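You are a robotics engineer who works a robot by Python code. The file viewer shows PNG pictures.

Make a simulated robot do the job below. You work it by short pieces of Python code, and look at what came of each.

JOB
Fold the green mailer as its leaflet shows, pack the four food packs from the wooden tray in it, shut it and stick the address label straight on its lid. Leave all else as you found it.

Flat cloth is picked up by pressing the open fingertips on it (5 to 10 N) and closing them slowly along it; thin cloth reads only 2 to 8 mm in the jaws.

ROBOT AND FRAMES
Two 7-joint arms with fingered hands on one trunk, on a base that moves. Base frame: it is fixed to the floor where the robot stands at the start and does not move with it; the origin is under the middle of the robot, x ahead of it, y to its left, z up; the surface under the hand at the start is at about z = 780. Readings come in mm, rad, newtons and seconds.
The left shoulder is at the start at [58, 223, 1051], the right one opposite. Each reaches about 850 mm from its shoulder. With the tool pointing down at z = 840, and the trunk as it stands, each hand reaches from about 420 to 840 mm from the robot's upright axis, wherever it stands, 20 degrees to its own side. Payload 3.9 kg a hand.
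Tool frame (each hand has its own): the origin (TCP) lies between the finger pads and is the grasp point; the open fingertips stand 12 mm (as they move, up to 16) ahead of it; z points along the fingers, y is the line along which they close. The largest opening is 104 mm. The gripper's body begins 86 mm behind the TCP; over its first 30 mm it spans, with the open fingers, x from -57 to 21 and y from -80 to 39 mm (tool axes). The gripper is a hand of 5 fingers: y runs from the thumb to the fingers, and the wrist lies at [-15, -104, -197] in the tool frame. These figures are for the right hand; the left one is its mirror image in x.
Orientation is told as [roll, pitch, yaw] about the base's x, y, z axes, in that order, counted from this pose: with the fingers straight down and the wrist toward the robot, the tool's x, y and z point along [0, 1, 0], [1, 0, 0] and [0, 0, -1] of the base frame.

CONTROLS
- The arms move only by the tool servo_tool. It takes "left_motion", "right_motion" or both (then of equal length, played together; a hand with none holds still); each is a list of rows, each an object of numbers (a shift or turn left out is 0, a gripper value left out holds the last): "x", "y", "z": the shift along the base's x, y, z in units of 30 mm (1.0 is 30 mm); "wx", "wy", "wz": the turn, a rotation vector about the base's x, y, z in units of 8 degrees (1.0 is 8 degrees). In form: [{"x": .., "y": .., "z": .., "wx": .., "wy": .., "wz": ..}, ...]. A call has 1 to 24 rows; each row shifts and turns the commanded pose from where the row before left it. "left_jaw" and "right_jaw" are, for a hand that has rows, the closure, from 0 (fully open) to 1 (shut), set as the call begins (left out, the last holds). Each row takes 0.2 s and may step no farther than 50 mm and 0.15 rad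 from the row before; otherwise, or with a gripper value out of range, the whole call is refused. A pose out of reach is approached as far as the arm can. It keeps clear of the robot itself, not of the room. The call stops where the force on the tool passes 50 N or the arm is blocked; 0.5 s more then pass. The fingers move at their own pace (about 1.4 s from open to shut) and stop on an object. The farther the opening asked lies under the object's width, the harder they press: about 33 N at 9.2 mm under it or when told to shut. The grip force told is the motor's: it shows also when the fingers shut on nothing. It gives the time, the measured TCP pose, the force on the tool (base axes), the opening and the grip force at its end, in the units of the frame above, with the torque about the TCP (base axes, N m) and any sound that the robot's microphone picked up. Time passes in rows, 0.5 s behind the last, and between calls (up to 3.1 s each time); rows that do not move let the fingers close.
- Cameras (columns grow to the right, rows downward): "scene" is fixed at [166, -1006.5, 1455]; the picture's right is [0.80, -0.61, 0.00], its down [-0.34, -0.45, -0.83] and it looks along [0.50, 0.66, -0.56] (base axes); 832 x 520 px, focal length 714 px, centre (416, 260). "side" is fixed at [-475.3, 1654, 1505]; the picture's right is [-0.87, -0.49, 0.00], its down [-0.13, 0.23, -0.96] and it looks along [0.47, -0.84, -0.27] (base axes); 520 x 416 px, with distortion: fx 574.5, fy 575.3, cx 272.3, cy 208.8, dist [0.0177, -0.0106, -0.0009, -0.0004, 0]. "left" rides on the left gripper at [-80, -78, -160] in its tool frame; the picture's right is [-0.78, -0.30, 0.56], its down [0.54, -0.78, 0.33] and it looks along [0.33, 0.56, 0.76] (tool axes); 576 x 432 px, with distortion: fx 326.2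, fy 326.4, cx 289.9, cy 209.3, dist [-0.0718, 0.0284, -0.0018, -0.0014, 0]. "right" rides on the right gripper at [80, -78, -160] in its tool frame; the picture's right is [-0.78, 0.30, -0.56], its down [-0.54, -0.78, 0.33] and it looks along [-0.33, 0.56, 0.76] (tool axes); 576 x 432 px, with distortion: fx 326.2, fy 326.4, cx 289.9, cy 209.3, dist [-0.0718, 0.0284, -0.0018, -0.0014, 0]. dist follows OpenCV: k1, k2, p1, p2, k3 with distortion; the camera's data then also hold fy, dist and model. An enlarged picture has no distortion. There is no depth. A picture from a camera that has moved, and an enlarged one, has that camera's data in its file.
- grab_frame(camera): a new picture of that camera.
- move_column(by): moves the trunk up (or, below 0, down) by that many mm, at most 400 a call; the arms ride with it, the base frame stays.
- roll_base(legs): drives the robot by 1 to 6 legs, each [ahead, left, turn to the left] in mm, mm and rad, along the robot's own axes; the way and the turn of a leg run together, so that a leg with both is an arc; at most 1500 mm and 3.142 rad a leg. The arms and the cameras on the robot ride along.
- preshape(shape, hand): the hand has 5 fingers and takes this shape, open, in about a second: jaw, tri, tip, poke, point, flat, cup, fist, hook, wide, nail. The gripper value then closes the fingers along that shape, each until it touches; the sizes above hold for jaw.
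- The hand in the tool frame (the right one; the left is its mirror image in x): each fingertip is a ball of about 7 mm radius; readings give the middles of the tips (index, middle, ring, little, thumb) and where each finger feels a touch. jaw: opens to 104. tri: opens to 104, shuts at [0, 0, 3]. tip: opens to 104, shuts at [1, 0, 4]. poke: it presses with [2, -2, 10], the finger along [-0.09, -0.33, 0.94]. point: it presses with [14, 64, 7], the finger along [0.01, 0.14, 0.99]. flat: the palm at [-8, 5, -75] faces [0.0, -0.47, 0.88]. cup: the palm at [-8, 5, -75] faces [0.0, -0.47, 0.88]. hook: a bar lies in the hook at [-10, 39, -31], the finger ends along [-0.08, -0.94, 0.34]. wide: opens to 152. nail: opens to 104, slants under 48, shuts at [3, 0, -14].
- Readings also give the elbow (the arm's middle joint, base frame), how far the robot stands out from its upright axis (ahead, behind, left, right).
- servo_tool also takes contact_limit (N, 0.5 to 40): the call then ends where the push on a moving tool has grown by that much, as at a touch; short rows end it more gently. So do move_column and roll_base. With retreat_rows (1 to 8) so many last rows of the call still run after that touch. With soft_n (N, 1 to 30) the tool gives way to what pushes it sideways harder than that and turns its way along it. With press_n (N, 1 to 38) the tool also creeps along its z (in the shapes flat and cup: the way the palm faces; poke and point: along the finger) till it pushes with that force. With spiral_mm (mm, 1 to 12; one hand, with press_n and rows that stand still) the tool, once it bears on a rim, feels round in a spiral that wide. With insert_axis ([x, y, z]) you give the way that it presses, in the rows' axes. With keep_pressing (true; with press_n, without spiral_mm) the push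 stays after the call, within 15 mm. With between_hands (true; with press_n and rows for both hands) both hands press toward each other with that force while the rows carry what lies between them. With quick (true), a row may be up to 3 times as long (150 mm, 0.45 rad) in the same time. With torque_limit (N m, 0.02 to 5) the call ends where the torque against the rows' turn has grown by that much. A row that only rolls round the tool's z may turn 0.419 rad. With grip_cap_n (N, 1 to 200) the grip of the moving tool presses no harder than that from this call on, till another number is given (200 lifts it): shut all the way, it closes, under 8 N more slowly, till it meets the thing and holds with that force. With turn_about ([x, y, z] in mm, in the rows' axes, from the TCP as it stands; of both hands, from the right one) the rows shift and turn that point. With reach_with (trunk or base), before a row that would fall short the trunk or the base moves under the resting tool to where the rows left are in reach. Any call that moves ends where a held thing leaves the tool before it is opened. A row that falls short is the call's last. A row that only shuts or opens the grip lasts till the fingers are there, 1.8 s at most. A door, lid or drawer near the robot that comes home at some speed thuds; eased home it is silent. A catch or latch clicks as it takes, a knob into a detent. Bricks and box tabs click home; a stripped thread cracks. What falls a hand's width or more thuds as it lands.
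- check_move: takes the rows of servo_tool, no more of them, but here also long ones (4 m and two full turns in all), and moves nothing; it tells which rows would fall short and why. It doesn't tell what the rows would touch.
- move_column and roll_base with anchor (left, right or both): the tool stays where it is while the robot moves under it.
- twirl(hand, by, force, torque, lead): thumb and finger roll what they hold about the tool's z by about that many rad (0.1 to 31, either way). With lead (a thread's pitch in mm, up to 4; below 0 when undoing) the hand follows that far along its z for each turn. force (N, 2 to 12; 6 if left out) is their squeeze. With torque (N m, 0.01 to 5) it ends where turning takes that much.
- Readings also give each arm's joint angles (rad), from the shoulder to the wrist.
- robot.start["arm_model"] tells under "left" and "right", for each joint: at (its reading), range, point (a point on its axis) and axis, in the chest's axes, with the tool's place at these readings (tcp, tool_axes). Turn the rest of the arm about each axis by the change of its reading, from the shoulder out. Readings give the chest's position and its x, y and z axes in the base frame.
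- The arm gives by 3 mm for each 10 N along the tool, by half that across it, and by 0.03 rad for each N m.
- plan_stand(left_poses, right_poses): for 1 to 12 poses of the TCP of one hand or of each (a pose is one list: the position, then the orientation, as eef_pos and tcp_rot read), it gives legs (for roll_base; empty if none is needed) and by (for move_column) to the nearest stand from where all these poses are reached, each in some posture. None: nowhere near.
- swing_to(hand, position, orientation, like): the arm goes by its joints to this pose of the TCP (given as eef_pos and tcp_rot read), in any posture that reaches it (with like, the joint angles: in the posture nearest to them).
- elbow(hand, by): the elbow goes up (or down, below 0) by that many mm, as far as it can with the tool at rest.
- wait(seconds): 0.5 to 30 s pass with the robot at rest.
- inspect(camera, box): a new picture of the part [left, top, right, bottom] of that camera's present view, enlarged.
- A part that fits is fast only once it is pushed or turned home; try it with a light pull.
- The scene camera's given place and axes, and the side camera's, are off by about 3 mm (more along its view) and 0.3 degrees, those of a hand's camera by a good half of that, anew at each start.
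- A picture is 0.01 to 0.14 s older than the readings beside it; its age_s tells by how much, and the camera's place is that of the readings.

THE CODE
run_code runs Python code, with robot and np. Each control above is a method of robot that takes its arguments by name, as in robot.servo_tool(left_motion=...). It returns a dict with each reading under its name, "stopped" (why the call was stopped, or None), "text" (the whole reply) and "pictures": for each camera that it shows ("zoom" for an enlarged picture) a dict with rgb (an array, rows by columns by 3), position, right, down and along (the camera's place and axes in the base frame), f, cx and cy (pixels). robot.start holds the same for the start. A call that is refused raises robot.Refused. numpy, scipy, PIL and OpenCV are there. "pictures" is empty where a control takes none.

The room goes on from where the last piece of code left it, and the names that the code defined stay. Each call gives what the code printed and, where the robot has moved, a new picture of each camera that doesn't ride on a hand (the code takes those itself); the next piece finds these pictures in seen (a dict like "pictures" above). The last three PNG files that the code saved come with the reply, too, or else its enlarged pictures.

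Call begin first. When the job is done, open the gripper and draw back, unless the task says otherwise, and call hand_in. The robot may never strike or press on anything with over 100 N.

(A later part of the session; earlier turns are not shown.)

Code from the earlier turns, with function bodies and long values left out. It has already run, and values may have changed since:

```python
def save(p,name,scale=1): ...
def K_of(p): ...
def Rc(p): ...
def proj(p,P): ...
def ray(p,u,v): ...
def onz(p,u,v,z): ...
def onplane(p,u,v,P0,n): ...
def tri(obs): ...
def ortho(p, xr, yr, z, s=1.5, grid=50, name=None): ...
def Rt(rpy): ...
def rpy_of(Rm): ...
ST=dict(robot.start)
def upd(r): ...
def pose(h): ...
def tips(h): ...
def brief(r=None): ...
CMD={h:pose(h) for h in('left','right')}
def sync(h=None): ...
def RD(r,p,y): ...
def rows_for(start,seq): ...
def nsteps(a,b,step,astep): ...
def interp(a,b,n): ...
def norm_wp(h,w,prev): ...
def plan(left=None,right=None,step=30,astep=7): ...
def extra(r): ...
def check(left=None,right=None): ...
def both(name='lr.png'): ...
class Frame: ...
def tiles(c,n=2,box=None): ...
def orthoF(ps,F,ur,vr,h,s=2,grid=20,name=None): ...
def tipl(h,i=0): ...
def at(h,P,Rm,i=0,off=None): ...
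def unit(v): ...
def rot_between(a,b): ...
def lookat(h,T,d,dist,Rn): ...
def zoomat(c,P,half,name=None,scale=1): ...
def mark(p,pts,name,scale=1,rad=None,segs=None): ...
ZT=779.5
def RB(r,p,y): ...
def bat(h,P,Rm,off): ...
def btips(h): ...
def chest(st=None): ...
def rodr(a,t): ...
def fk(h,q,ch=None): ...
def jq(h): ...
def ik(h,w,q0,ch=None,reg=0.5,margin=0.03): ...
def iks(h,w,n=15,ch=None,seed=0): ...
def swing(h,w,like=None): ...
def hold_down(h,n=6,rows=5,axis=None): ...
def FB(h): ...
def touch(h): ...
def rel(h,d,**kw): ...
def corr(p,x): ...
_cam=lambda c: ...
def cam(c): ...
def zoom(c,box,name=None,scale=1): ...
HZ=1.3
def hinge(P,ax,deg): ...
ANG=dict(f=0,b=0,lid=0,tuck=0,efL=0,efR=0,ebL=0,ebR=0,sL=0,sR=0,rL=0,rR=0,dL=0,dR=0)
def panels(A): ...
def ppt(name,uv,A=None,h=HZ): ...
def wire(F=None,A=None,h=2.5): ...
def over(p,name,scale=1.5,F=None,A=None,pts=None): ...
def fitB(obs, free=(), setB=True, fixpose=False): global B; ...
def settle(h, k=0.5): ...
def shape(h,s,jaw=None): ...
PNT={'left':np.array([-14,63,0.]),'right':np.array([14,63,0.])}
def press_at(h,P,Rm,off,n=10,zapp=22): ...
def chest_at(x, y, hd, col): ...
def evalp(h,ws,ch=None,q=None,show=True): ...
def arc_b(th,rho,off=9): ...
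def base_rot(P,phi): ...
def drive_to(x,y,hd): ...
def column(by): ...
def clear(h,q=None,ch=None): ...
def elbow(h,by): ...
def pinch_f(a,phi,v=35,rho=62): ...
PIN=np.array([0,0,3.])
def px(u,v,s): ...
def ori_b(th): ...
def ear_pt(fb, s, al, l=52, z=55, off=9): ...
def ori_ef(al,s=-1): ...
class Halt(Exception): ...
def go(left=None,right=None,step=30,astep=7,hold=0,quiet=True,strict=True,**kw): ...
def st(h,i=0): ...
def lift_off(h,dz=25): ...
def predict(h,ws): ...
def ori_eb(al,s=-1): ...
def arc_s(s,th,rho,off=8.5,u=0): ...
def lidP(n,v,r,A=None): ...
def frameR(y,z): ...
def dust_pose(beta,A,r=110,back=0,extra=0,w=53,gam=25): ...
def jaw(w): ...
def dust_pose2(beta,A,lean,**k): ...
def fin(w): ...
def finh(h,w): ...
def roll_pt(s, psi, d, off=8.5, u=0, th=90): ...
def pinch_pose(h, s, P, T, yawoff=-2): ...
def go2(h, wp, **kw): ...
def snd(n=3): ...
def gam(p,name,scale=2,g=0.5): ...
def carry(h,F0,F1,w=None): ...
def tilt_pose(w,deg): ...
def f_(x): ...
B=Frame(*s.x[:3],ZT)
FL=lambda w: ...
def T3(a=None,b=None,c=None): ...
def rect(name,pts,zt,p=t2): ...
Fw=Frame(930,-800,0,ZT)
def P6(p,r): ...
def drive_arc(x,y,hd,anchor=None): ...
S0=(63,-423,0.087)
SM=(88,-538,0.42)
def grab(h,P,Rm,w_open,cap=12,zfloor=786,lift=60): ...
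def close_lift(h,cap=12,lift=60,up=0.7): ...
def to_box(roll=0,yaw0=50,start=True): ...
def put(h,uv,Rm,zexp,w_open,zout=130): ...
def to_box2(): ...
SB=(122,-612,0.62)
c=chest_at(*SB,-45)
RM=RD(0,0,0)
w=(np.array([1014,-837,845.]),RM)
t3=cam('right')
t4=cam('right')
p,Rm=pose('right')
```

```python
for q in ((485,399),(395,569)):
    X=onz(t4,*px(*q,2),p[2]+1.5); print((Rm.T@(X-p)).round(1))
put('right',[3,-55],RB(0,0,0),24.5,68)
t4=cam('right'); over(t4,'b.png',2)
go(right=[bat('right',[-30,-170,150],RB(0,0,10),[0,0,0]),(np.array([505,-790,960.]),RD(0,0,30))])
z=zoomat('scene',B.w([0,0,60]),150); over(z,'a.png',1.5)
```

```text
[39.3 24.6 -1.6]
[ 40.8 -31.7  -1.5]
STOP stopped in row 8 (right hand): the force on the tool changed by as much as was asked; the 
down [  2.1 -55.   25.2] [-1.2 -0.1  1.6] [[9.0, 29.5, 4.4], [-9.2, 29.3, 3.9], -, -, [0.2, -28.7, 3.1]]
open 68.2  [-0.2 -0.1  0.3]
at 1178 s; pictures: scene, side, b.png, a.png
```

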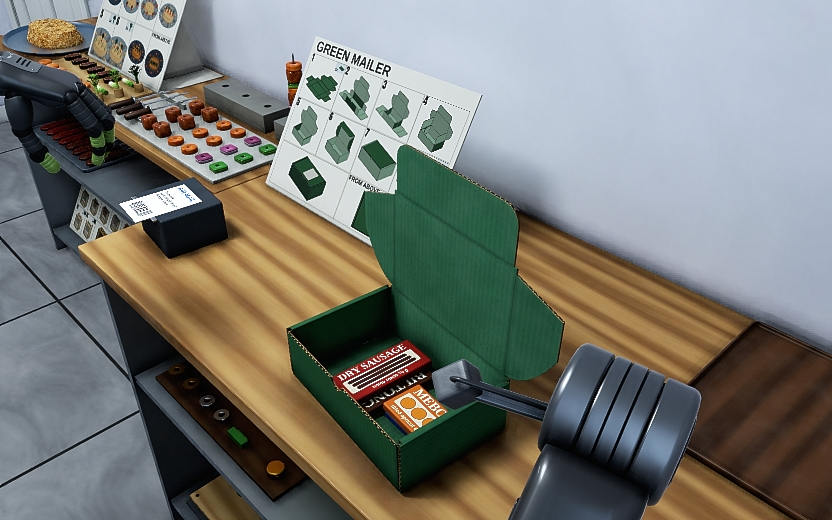

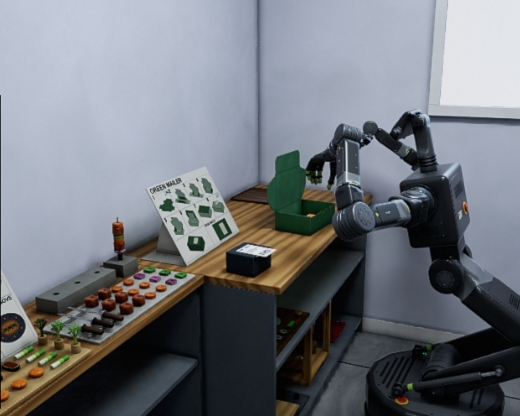

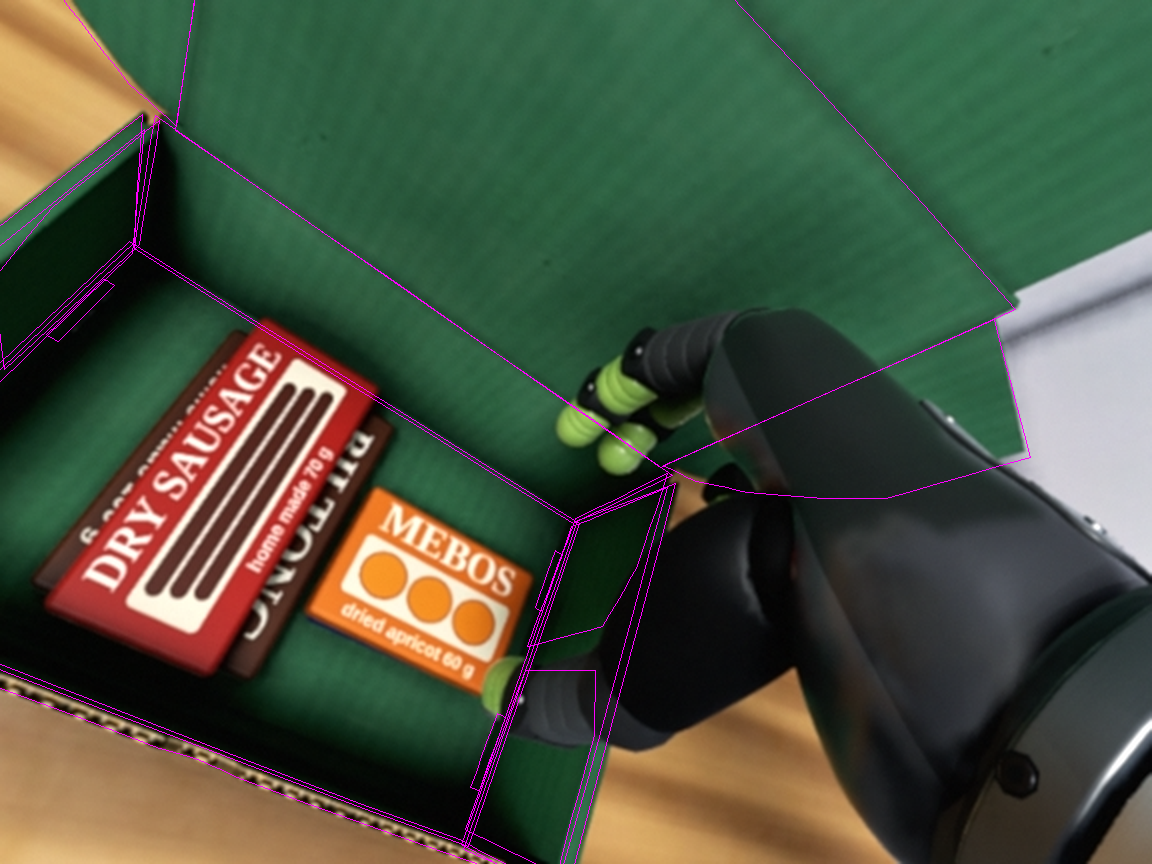

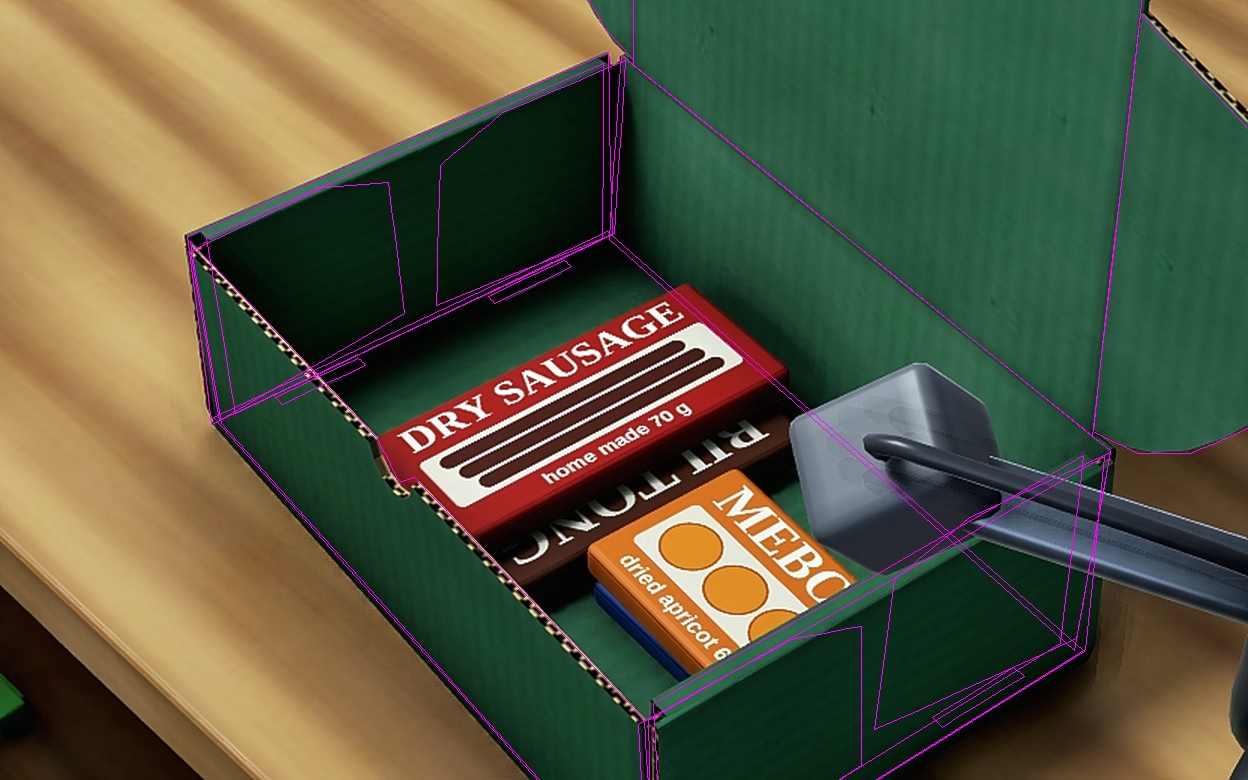

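```python
z=zoomat('scene',B.w([60,0,170]),230); over(z,'a.png',1.5)
def tuckP(tau,d,n=0,v=0,A=None):
    A=dict(A or ANG); A['tuck']=tau; T=panels(A)['tuck'][0]; return (T@np.array([311+d,v,HZ-n,1]))[:3]
TT=[(0,-8),(15,-30),(30,-50),(50,-68),(75,-85),(100,-100)]
for stand in [(-51,-397,0.044),(-120,-400,0.044),(-120,-350,0.0)]:
    c=chest_at(*stand,-45); print(stand)
    evalp('right',[bat('right',tuckP(t,58,v=-35),RB(0,p_,0),PIN) for t,p_ in TT],c,q=jq('right'))
    evalp('left',[bat('left',[-10,121,89],RB(0,-15,-75),PNT['left'])],c,q=jq('left'))
```

```text
(-51, -397, 0.044)
   r err 0.0 marg 0.4 [2.03, 0.36, -1.11, 1.19, 0.99, -1.61, 0.73] elb [ 339. -700. 1087.] wr [ 505. -510. 1254.]
   r err 0.0 marg 0.51 [1.9, 0.54, -1.12, 1.68, 0.67, -1.49, 0.99] elb [ 327. -755. 1045.] wr [ 431. -510. 1190.]
   r err 0.0 marg 0.55 [1.76, 0.64, -1.18, 1.96, 0.25, -1.41, 1.2] elb [ 315. -784. 1004.] wr [ 387. -510. 1112.]
   r err 0.0 marg 0.42 [1.61, 0.7, -1.28, 2.09, -0.26, -1.37, 1.39] elb [ 302. -798.  963.] wr [ 367. -510. 1029.]
   r err 0.0 marg 0.45 [1.48, 0.71, -1.41, 2.06, -0.79, -1.36, 1.62] elb [ 292. -802.  926.] wr [ 371. -510.  942.]
   r err 0.0 marg 0.57 [1.4, 0.67, -1.53, 1.88, -1.2, -1.44, 1.86] elb [ 292. -791.  903.] wr [ 399. -510.  866.]
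   l err 0.0 marg 0.75 [1.39, 0.61, -0.87, 1.45, 1.73, -1.25, -0.69] elb [266.  17. 906.] wr [ 510. -126. 1016.]
(-120, -400, 0.044)
   r err 0.0 marg 0.57 [2.1, 0.17, -1.19, 0.7, 1.02, -1.4, 0.52] elb [ 274. -642. 1109.] wr [ 505. -510. 1254.]
   r err 0.0 marg 0.71 [1.94, 0.44, -1.19, 1.37, 0.68, -1.3, 0.91] elb [ 269. -728. 1055.] wr [ 431. -510. 1190.]
   r err 0.0 marg 0.79 [1.78, 0.56, -1.21, 1.69, 0.23, -1.22, 1.18] elb [ 258. -764. 1008.] wr [ 387. -510. 1112.]
   r err 0.0 marg 0.69 [1.61, 0.62, -1.26, 1.82, -0.28, -1.18, 1.42] elb [ 247. -780.  961.] wr [ 367. -510. 1029.]
   r err 0.0 marg 0.72 [1.48, 0.62, -1.36, 1.79, -0.81, -1.2, 1.72] elb [ 237. -781.  924.] wr [ 371. -510.  942.]
   r err 0.0 marg 0.69 [1.42, 0.57, -1.48, 1.6, -1.21, -1.32, 2.01] elb [ 240. -765.  902.] wr [ 399. -510.  866.]
   l err 0.0 marg 0.68 [1.5, 0.43, -0.86, 1.03, 1.73, -1.33, -0.9] elb [234. -37. 928.] wr [ 510. -126. 1016.]
(-120, -350, 0.0)
   r err 0.0 marg 0.6 [2.09, 0.2, -1.18, 0.67, 1.06, -1.37, 0.43] elb [ 262. -617. 1108.] wr [ 505. -510. 1254.]
   r err 0.0 marg 0.77 [1.92, 0.49, -1.16, 1.36, 0.72, -1.24, 0.83] elb [ 250. -708. 1049.] wr [ 431. -510. 1190.]
   r err 0.0 marg 0.83 [1.73, 0.61, -1.14, 1.68, 0.26, -1.13, 1.1] elb [ 233. -744.  996.] wr [ 387. -510. 1112.]
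   r err 0.0 marg 0.69 [1.53, 0.66, -1.15, 1.82, -0.27, -1.05, 1.37] elb [ 217. -759.  942.] wr [ 367. -510. 1029.]
   r err 0.0 marg 0.72 [1.38, 0.67, -1.21, 1.79, -0.86, -1.04, 1.73] elb [ 204. -759.  902.] wr [ 371. -510.  942.]
   r err 0.0 marg 0.82 [1.33, 0.61, -1.33, 1.59, -1.31, -1.19, 2.08] elb [ 207. -743.  883.] wr [ 399. -510.  866.]
   l err 0.0 marg 0.75 [1.49, 0.43, -0.89, 1.12, 1.7, -1.26, -0.8] elb [249.  -3. 924.] wr [ 510. -126. 1016.]
at 1178 s; pictures: a.png
```

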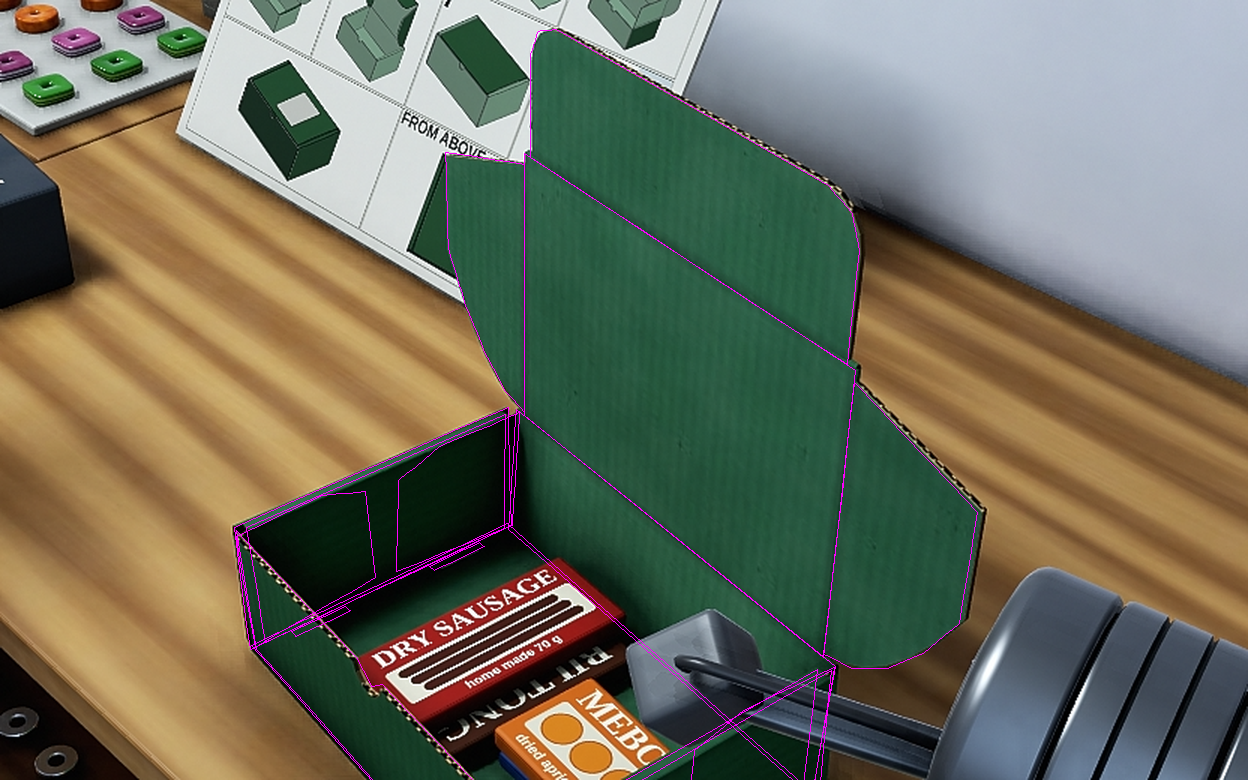

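```python
column(40)
shape('left','point')
RHl=RB(0,-12,-78)
ws=[bat('left',[-40,170,190],RB(0,-8,-60),PNT['left']),bat('left',[-20,120.5,112],RHl,PNT['left'])]
predict('left',ws); go(left=ws); print(clear('left'))
def hold_wall(h,u,v,Rm,n=16):
    settle(h,0.6); go(**{h:bat(h,[u,v,100],Rm,PNT[h])},step=6); settle(h,0.6)
    r=go2(h,bat(h,[u,v,82],Rm,PNT[h]),step=2,contact_limit=2.5); st(h)
    if not 85<btips(h)[0][2]<94: raise Halt('not on wall')
    hold_down(h,n,rows=8,axis=[0,0,-1])
hold_wall('left',-20,120.5,RHl)
go(right=CMD['right'],hold=2,right_jaw=jaw(44))
P0=tuckP(0,57,v=-35); print(P0)
ws=[bat('right',[-20,-150,330],RB(0,-8,10),PIN),bat('right',P0+[0,0,45],RB(0,-8,0),PIN),bat('right',P0,RB(0,-8,0),PIN)]
predict('right',ws); go(right=ws[:2]); settle('right',0.6); go(right=ws[2],step=10,contact_limit=3); print(btips('right')); st('right'); st('left')
z=zoomat('scene',B.w([60,0,200]),230); over(z,'a.png',1.5)
```

```text
[-29.3, -397.5, 1053.8] [-171.0, 220.0] None
left point 0.0 [[-14.3, 62.4, -0.2], [8.6, -7.7, -57.4], [24.7, -9.5, -63.0], [37.0, -10.7, -67.0], [-18.4, 30.4, -27.4]]
   l err 0.0 marg 0.56 elb [236.  40. 968.] wr [ 436. -108. 1142.] {'label': 124, 'table': 201, 'leaflet': 366, 'wall': 931}
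   l err 0.0 marg 0.6 elb [261. -14. 930.] wr [ 513. -133. 1050.] {'label': 84, 'table': 122, 'leaflet': 257, 'wall': 907}
{'label': 84, 'table': 120, 'leaflet': 260, 'wall': 908}
STOP stopped in row 9 (left hand): the force on the tool changed by as much as was asked; the c
l tip [-21.2 120.8  88. ] F [0.5 0.2 1.8] [[-13.9, 62.3, 4.8], -, -, -, -] stopped in row 9 (left hand): the force on the tool changed 
hold left [-20.5 120.6  86. ] [-0.45, 2.41, 11.7] left_mean force: [-0.45, 2.41, 11.7] | left_still pressing with: 16 | left_touch: [[-13.9, 63.8, 3.2], -, -, -, -] | right_mean force: [-0.06, 0.04, 0.05]
[ 89.5 -35.  290. ]
   r err 0.0 marg 0.15 elb [ 293. -798. 1053.] wr [ 400. -647. 1293.] {'label': 714, 'table': 418, 'leaflet': 633, 'wall': 269}
   r err 0.0 marg 0.32 elb [ 338. -670. 1103.] wr [ 505. -510. 1298.] {'label': 637, 'table': 317, 'leaflet': 484, 'wall': 392}
   r err 0.0 marg 0.35 elb [ 339. -684. 1069.] wr [ 505. -510. 1253.] {'label': 610, 'table': 280, 'leaflet': 464, 'wall': 377}
[[116.5 -27.2 292.6]
 [116.8 -44.7 292.5]
 [ 72.3 -60.4 346.1]
 [ 70.7 -72.4 352.6]
 [ 58.7 -36.1 285.4]]
r tip [116.5 -27.2 292.6] F [-0.2 -0.4  0.4]  
l tip [-21.6 120.9  86.3] F [ 0.1 -0.6 16.3] [[-14.0, 61.9, 3.6], -, -, -, -]
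at 1201 s; pictures: scene, side, a.png
```

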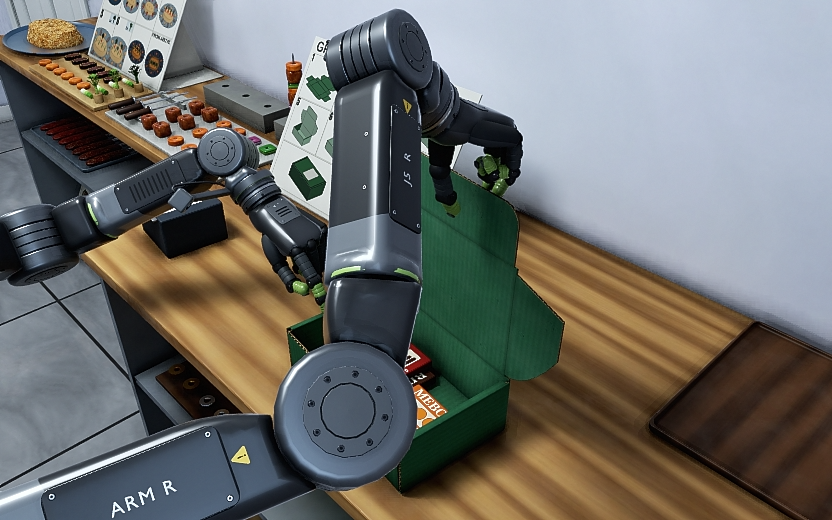

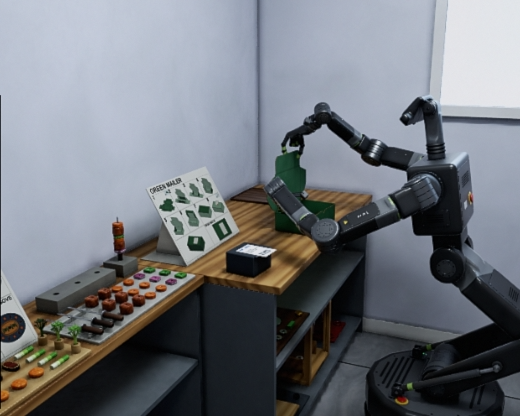

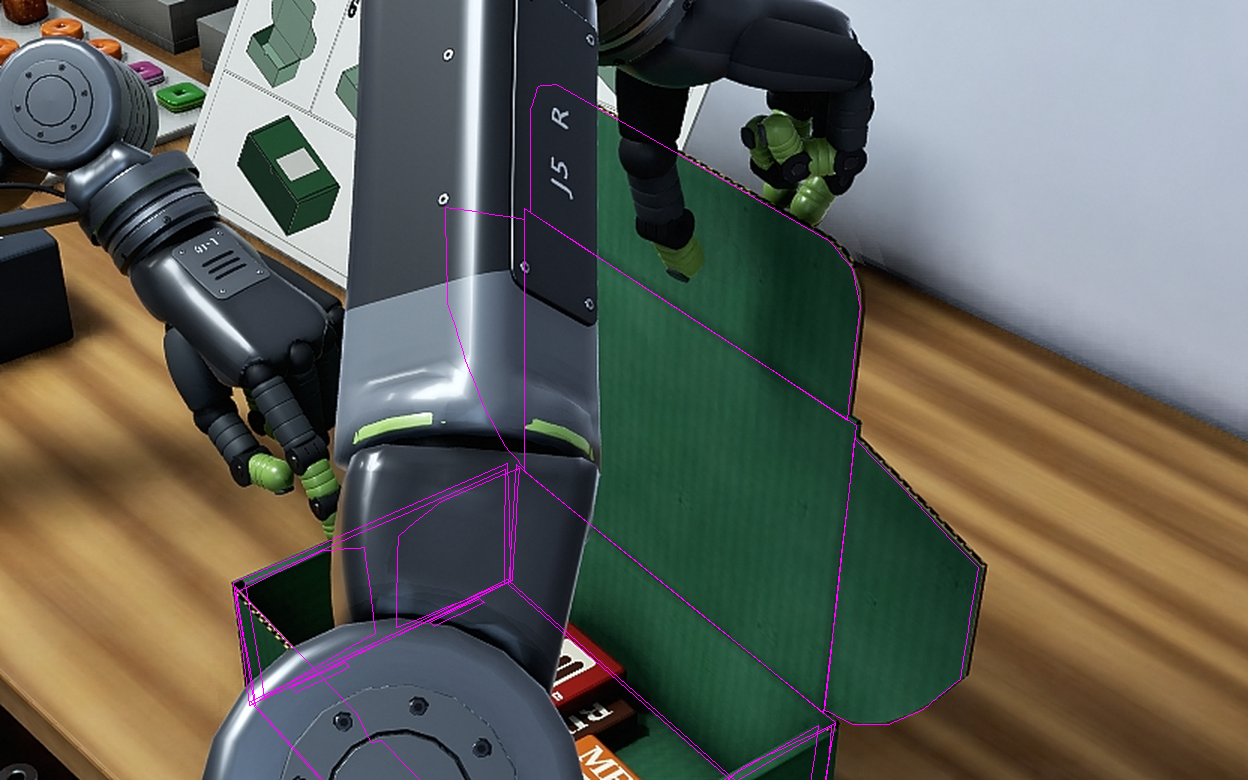

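```python
go2('right',CMD['right'],hold=6,right_jaw=1,grip_cap_n=22); print(ST['right_width'],ST['right_finger_force']); st('right')
for t,p_ in [(8,-24),(18,-38),(32,-52),(50,-68)]:
    r=go2('right',bat('right',tuckP(t,57,v=-35),RB(0,p_,0),PIN),step=8,astep=4,contact_limit=14); print(t,end=' '); st('right')
    if r['stopped']: break
st('left'); ANG['tuck']=t
z=zoomat('scene',B.w([60,0,200]),230); over(z,'a.png',1.5)
z2=zoomat('side',B.w([60,0,200]),70); over(z2,'b.png',2); pl=cam('left'); over(pl,'c.png',2)
```

```text
0.0 22.2
r tip [ 92.6 -27.4 288. ] F [-0.   0.3  0.2] [[8.4, -1.0, 3.8], [-8.6, 0.0, 1.7], -, -, [0.8, -4.2, 3.1]] 
8 r tip [ 84.9 -26.8 289.6] F [-1.7  1.3  0.7] [[7.9, 2.1, -13.0], [-9.0, -1.2, 1.8], -, -, [0.0, -5.1, 3.2]] 
18 r tip [ 74.9 -26.8 288.9] F [-2.2  1.   0.5] [[8.9, 4.2, -13.2], [-8.9, 0.0, 2.4], -, -, [0.5, -5.3, 4.7]] 
32 r tip [ 62.5 -26.4 283.2] F [-1.1  0.7  1.6] [[9.3, 3.7, -13.2], [-8.3, -1.1, 2.3], -, -, [0.5, -4.0, 3.7]] 
50 r tip [ 48.1 -24.6 271.9] F [-1.9 -0.7  1.3] [[11.0, 1.4, -13.8], [-13.4, -1.9, 2.4], -, -, [-0.9, -6.1, 4.9]] 
l tip [-20.2 122.   84.1] F [-0.2  0.  16.1] [[-13.4, 62.0, 4.5], -, -, -, -]
at 1209 s; pictures: scene, side, a.png, b.png, c.png
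```

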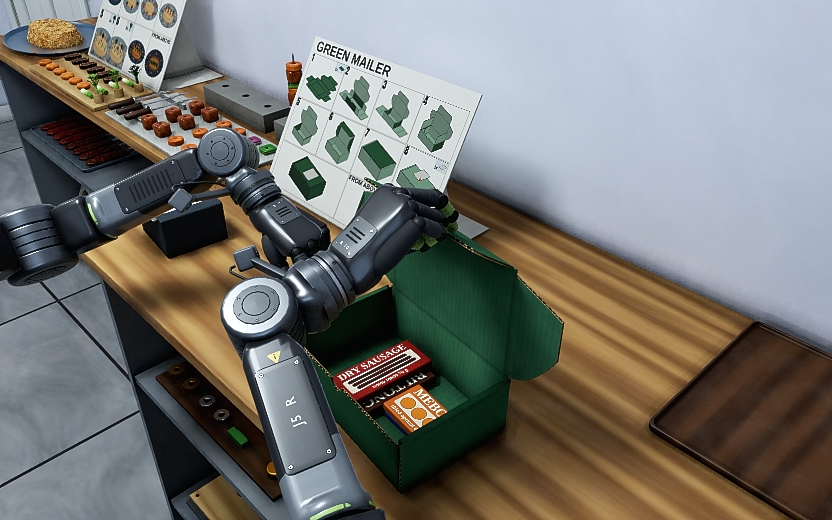

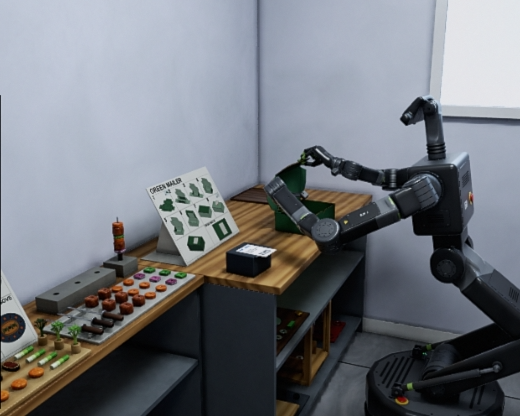

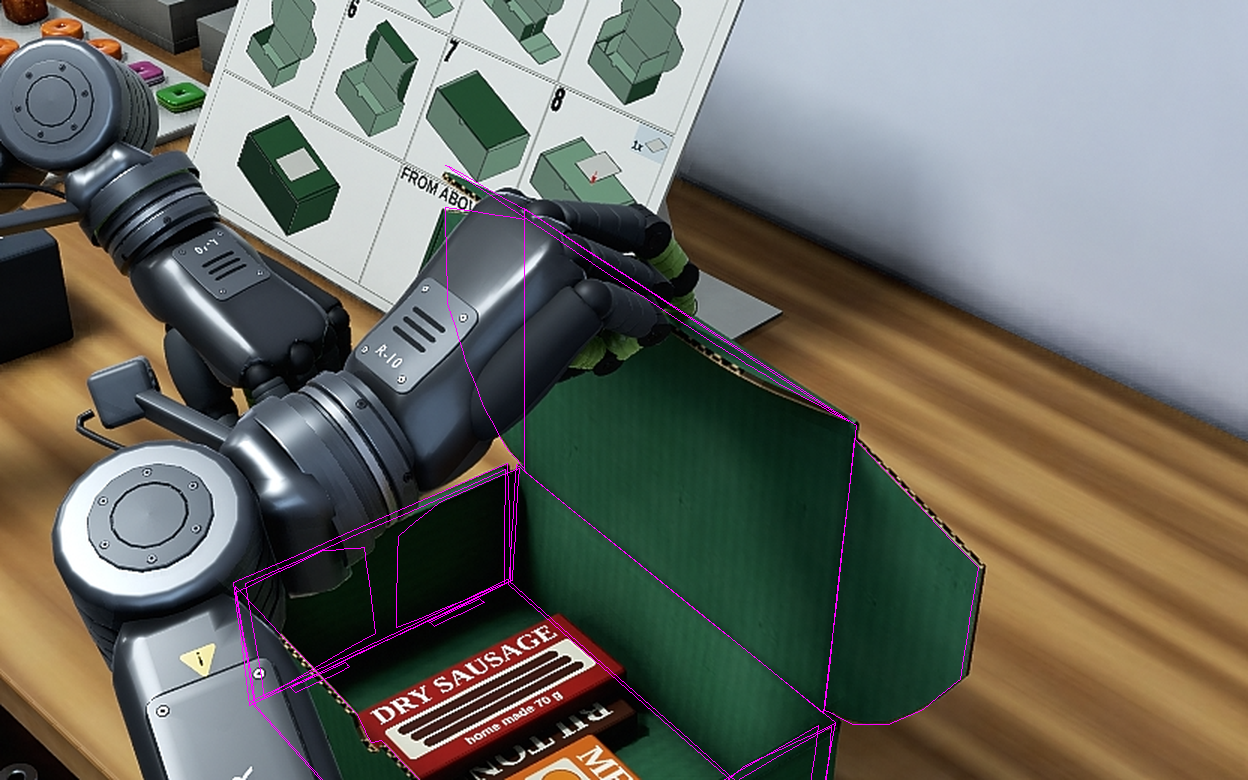

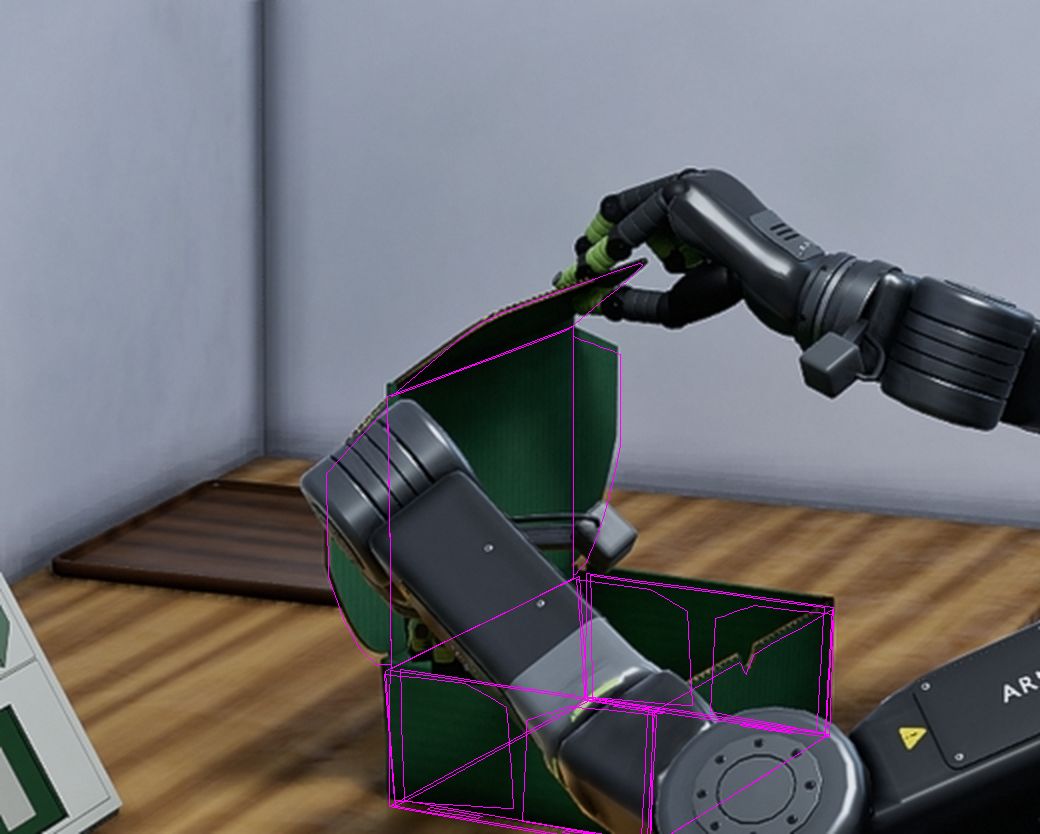

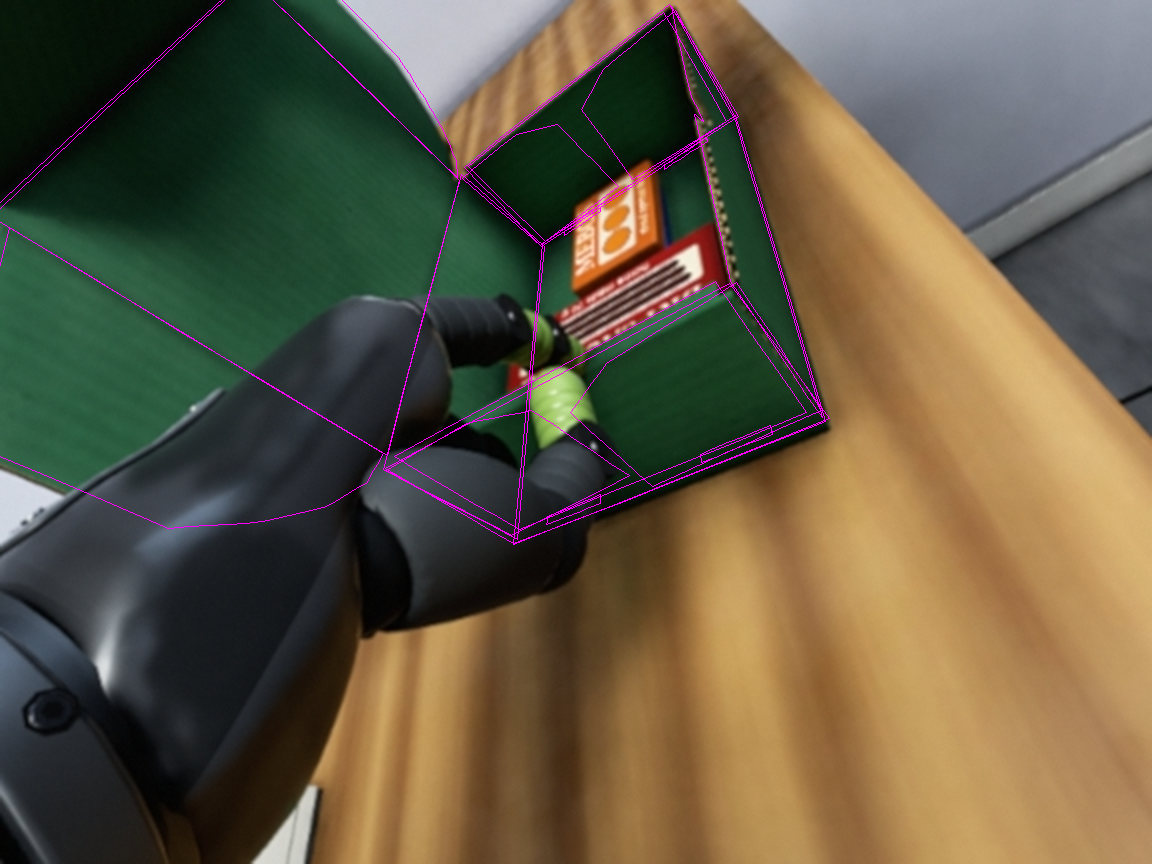

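```python
for t,p_ in [(68,-80),(85,-93),(100,-103)]:
    r=go2('right',bat('right',tuckP(t,57,v=-35),RB(0,p_,0),PIN),step=8,astep=4,contact_limit=14); print(t,end=' '); st('right')
    if r['stopped']: break
ANG['tuck']=t; print(clear('right'))
z=zoomat('scene',B.w([60,0,200]),230); over(z,'a.png',1.5)
r=upd(robot.wait(seconds=15))
go2('right',bat('right',tuckP(84,57,v=-35),RB(0,-90,0),PIN),step=8,astep=4); st('right')
go2('right',CMD['right'],hold=3,right_jaw=jaw(40)); st('right')
go2('right',(CMD['right'][0]+B.R@np.array([-55,0,5]),CMD['right'][1]),step=15)
ANG['tuck']=80
z=zoomat('scene',B.w([60,0,200]),230); over(z,'b.png',1.5)
z2=zoomat('side',B.w([60,0,200]),70); over(z2,'c.png',2)
```

```text
68 r tip [ 36.9 -27.3 259.4] F [-1.5 -1.1  3.5] [[7.9, -1.1, 3.0], [-5.6, -1.7, 3.7], -, -, [0.5, -3.8, 3.8]] 
85 r tip [ 34.1 -26.3 245.4] F [-1.2 -1.9  3.3] [[9.0, -0.3, 3.3], [-5.9, -0.5, 3.2], -, -, [0.0, -4.4, 2.7]] 
100 r tip [ 32.5 -25.4 230.2] F [-1.  -1.8  4.6] [[11.9, -0.7, 3.2], [-6.3, -1.0, 3.2], -, -, [0.9, -4.5, 2.6]] 
{'label': 481, 'table': 18, 'leaflet': 377, 'wall': 300}
r tip [ 34.2 -26.7 244.6] F [-1.  -1.3  0.4] [[10.3, -0.2, 3.9], [-8.9, 0.0, 3.3], -, -, [-0.6, -3.5, 3.1]] 
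r tip [ 32.5 -28.1 266.5] F [ 0.  -0.3  0.2]
at 1233 s; pictures: scene, side, a.png, b.png, c.png
```

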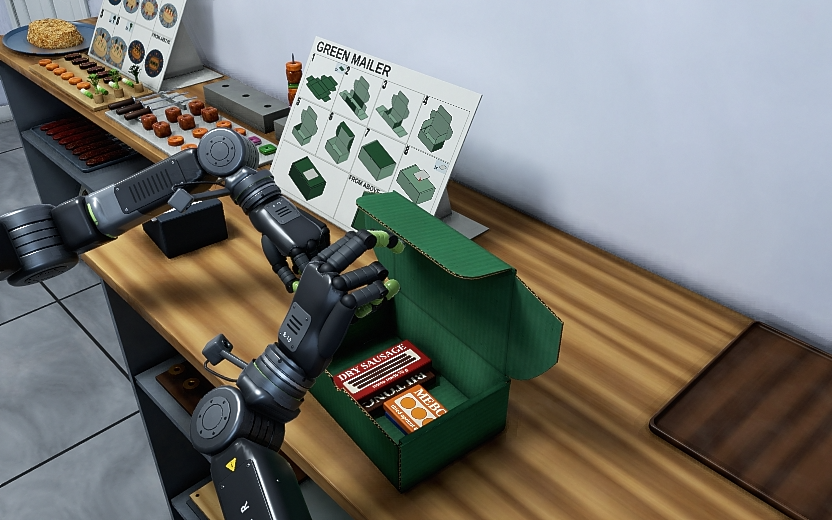

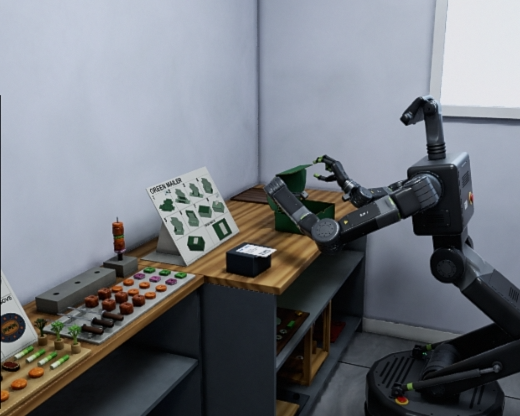

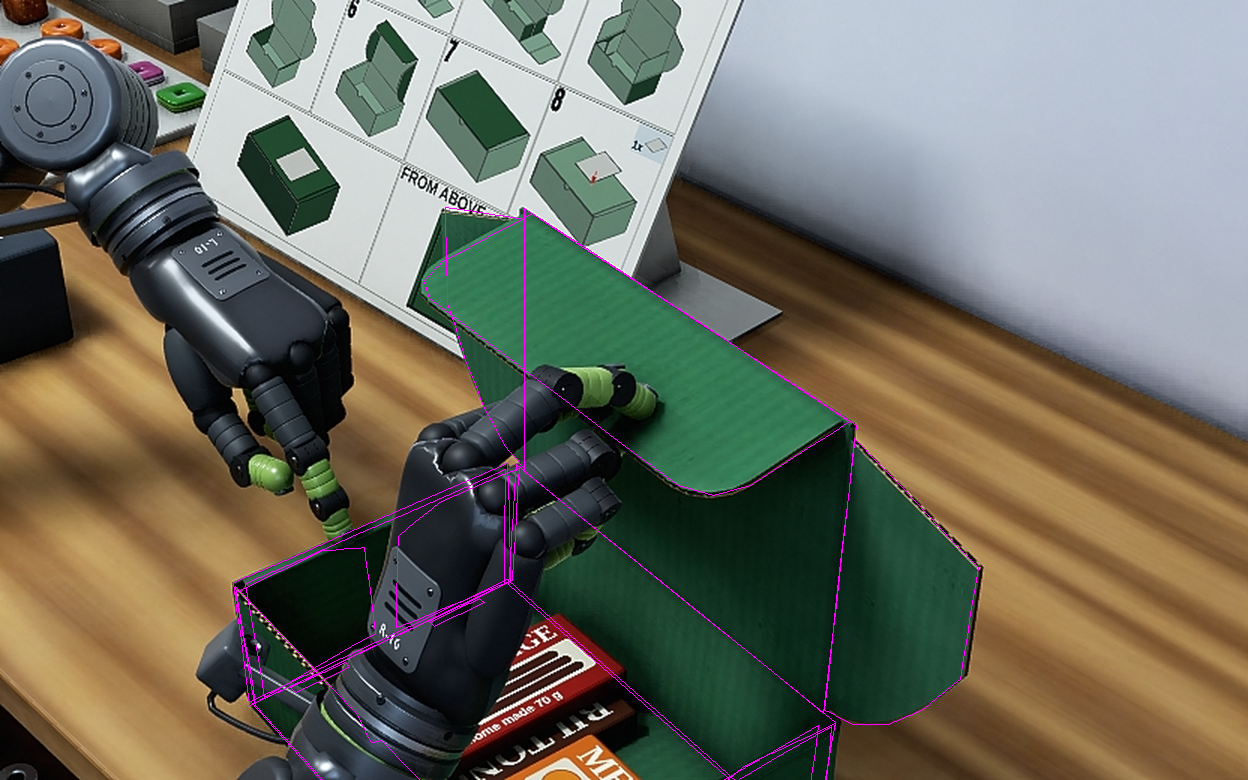

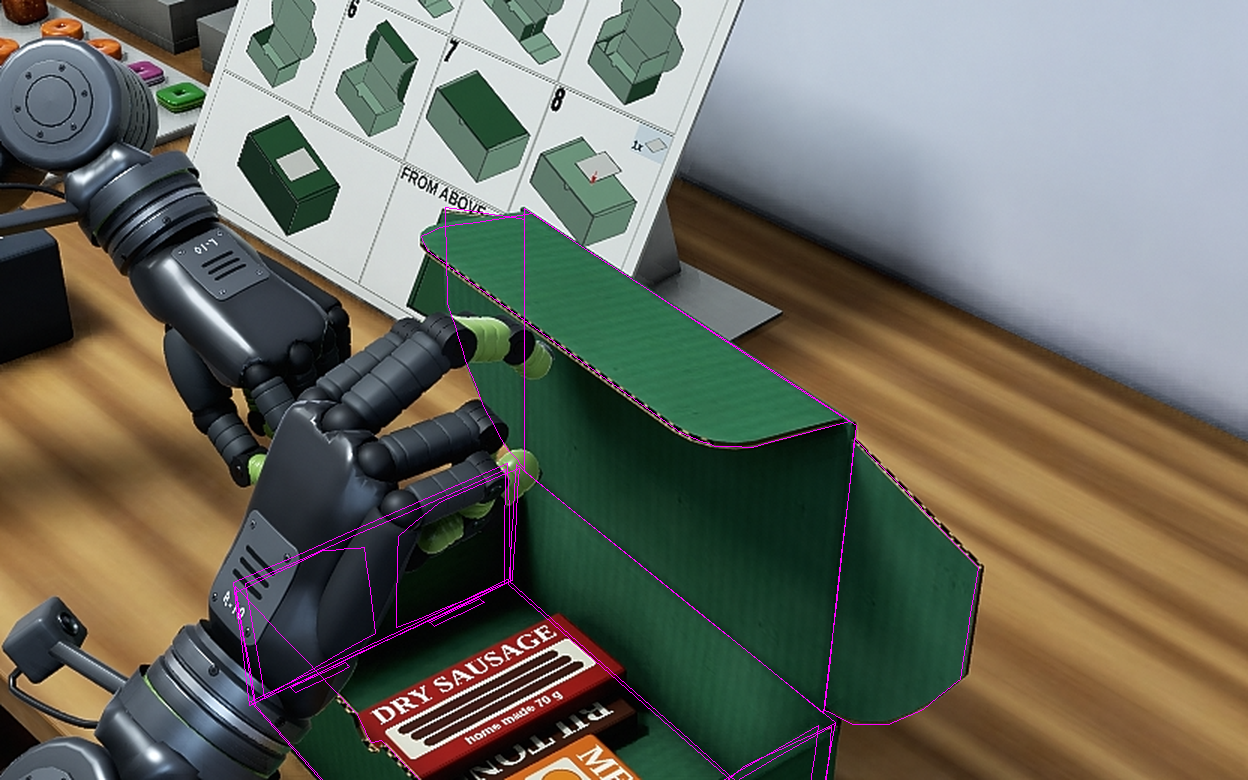

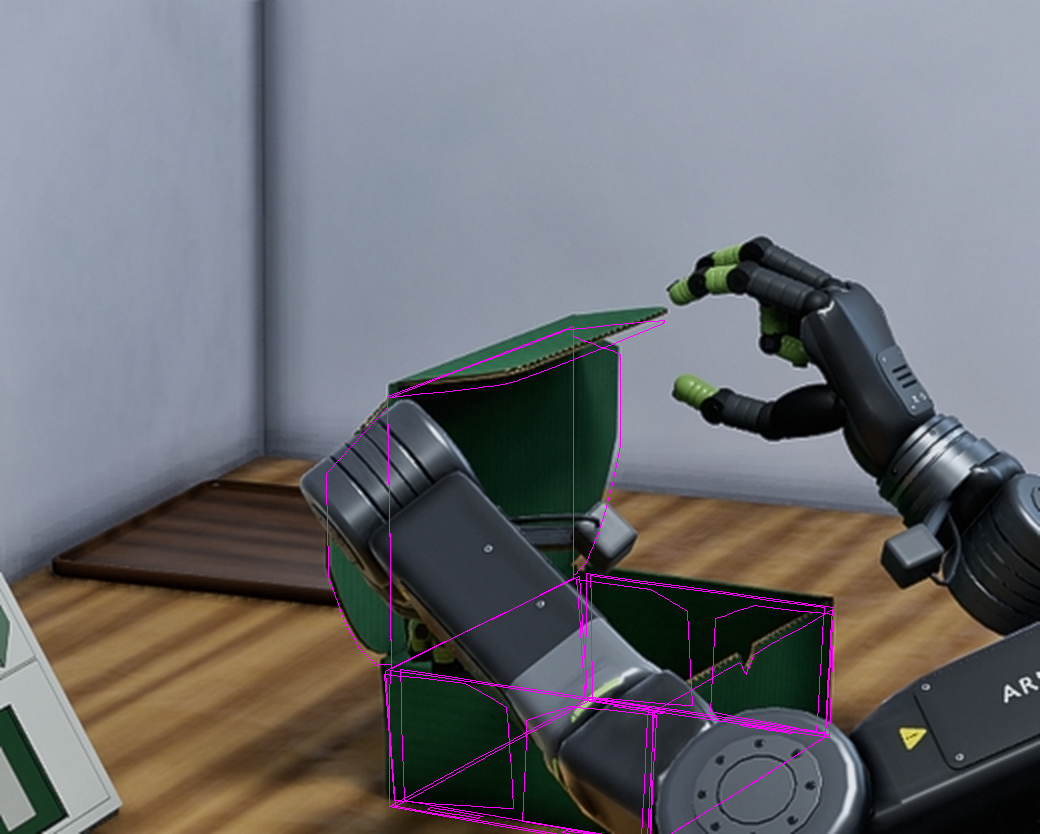

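```python
brief(); st('left'); st('right')
ANG['tuck']=80; ANG['dR']=-1
go(right=[bat('right',[-70,-160,270],RB(0,-55,15),PIN),bat('right',[-90,-270,270],RB(0,-20,45),PIN)])
shape('right','point')
lift_off('left',25)
go(left=[bat('left',[-50,160,200],RB(0,-8,-70),PNT['left']),bat('left',[-120,170,300],RB(0,0,-55),PNT['left'])])
drive_arc(*S0); print(btips('left')[0],btips('right')[0])
def flapP(s,beta,w=57,r=100,off=8):
    n='L' if s>0 else 'R'; A=dict(ANG); A['d'+n]=beta; T=panels(A)['d'+n][0]; return (T@np.array([157+r,s*(113+w),HZ-off,1]))[:3]
RF=RB(0,-28,70); RT=RB(0,0,-60)
predict('right',[bat('right',flapP(-1,b),RF,PNT['right']) for b in (-15,45,80,110)])
predict('left',[bat('left',tuckP(80,7,n=8+k,v=-5),RT,PNT['left']) for k in (40,0)])
z=zoomat('scene',B.w([60,0,170]),230); over(z,'a.png',1.5)
```

```text
L p=[ 527.2 -275.8  848.2] rpy=[  0.1 -14.6 -77.7] F=[-0.1  0.  17. ] w=95.8 g=0.1 elb=[250. -17. 909.]
R p=[ 521.  -496.7 1024.2] rpy=[ 168.6  -89.8 -168.8] F=[ 0.2  0.  -0.5] w=40.9 g=0.0 elb=[ 244. -801.  890.]
t=1232.7 stopped=None
l tip [-21.  121.7  84.8] F [-0.1  0.  17. ] [[-14.3, 62.4, 3.9], -, -, -, -] 
r tip [-22.3 -28.5 270.8] F [ 0.2 -0.  -0.5]  
right point 0.0 [[14.2, 62.3, 0.1], [-10.3, -6.6, -57.3], [-24.9, -9.6, -63.6], [-37.3, -9.8, -67.2], [17.6, 31.9, -26.6]]
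base [59.1, -427.5, 0.085] None 
   R [ 584. -733. 1051.] elb [236.9, -956.7, 1049.4] {'label': 685, 'table': 319, 'leaflet': 711, 'wall': 119}
[-12.1 164.7 301.9] [  66.6 -220.3  292.8]
   r err 0.0 marg 0.59 elb [ 311. -915.  988.] wr [ 602. -862. 1054.] {'label': 685, 'table': 175, 'leaflet': 620, 'wall': 150}
   r err 0.0 marg 0.51 elb [ 260. -944. 1004.] wr [ 545. -855. 1055.] {'label': 685, 'table': 192, 'leaflet': 633, 'wall': 127}
   r err 0.0 marg 0.53 elb [ 251. -947. 1008.] wr [ 525. -827. 1055.] {'label': 685, 'table': 194, 'leaflet': 615, 'wall': 125}
   r err 0.0 marg 0.61 elb [ 263. -942. 1003.] wr [ 523. -797. 1055.] {'label': 685, 'table': 191, 'leaflet': 590, 'wall': 128}
   l err 0.0 marg 0.43 elb [ 419. -122. 1077.] wr [ 579. -305. 1258.] {'label': 206, 'table': 227, 'leaflet': 326, 'wall': 727}
   l err 0.0 marg 0.47 elb [ 417. -108. 1048.] wr [ 572. -305. 1219.] {'label': 175, 'table': 207, 'leaflet': 312, 'wall': 728}
at 1245 s; pictures: scene, side, a.png
```

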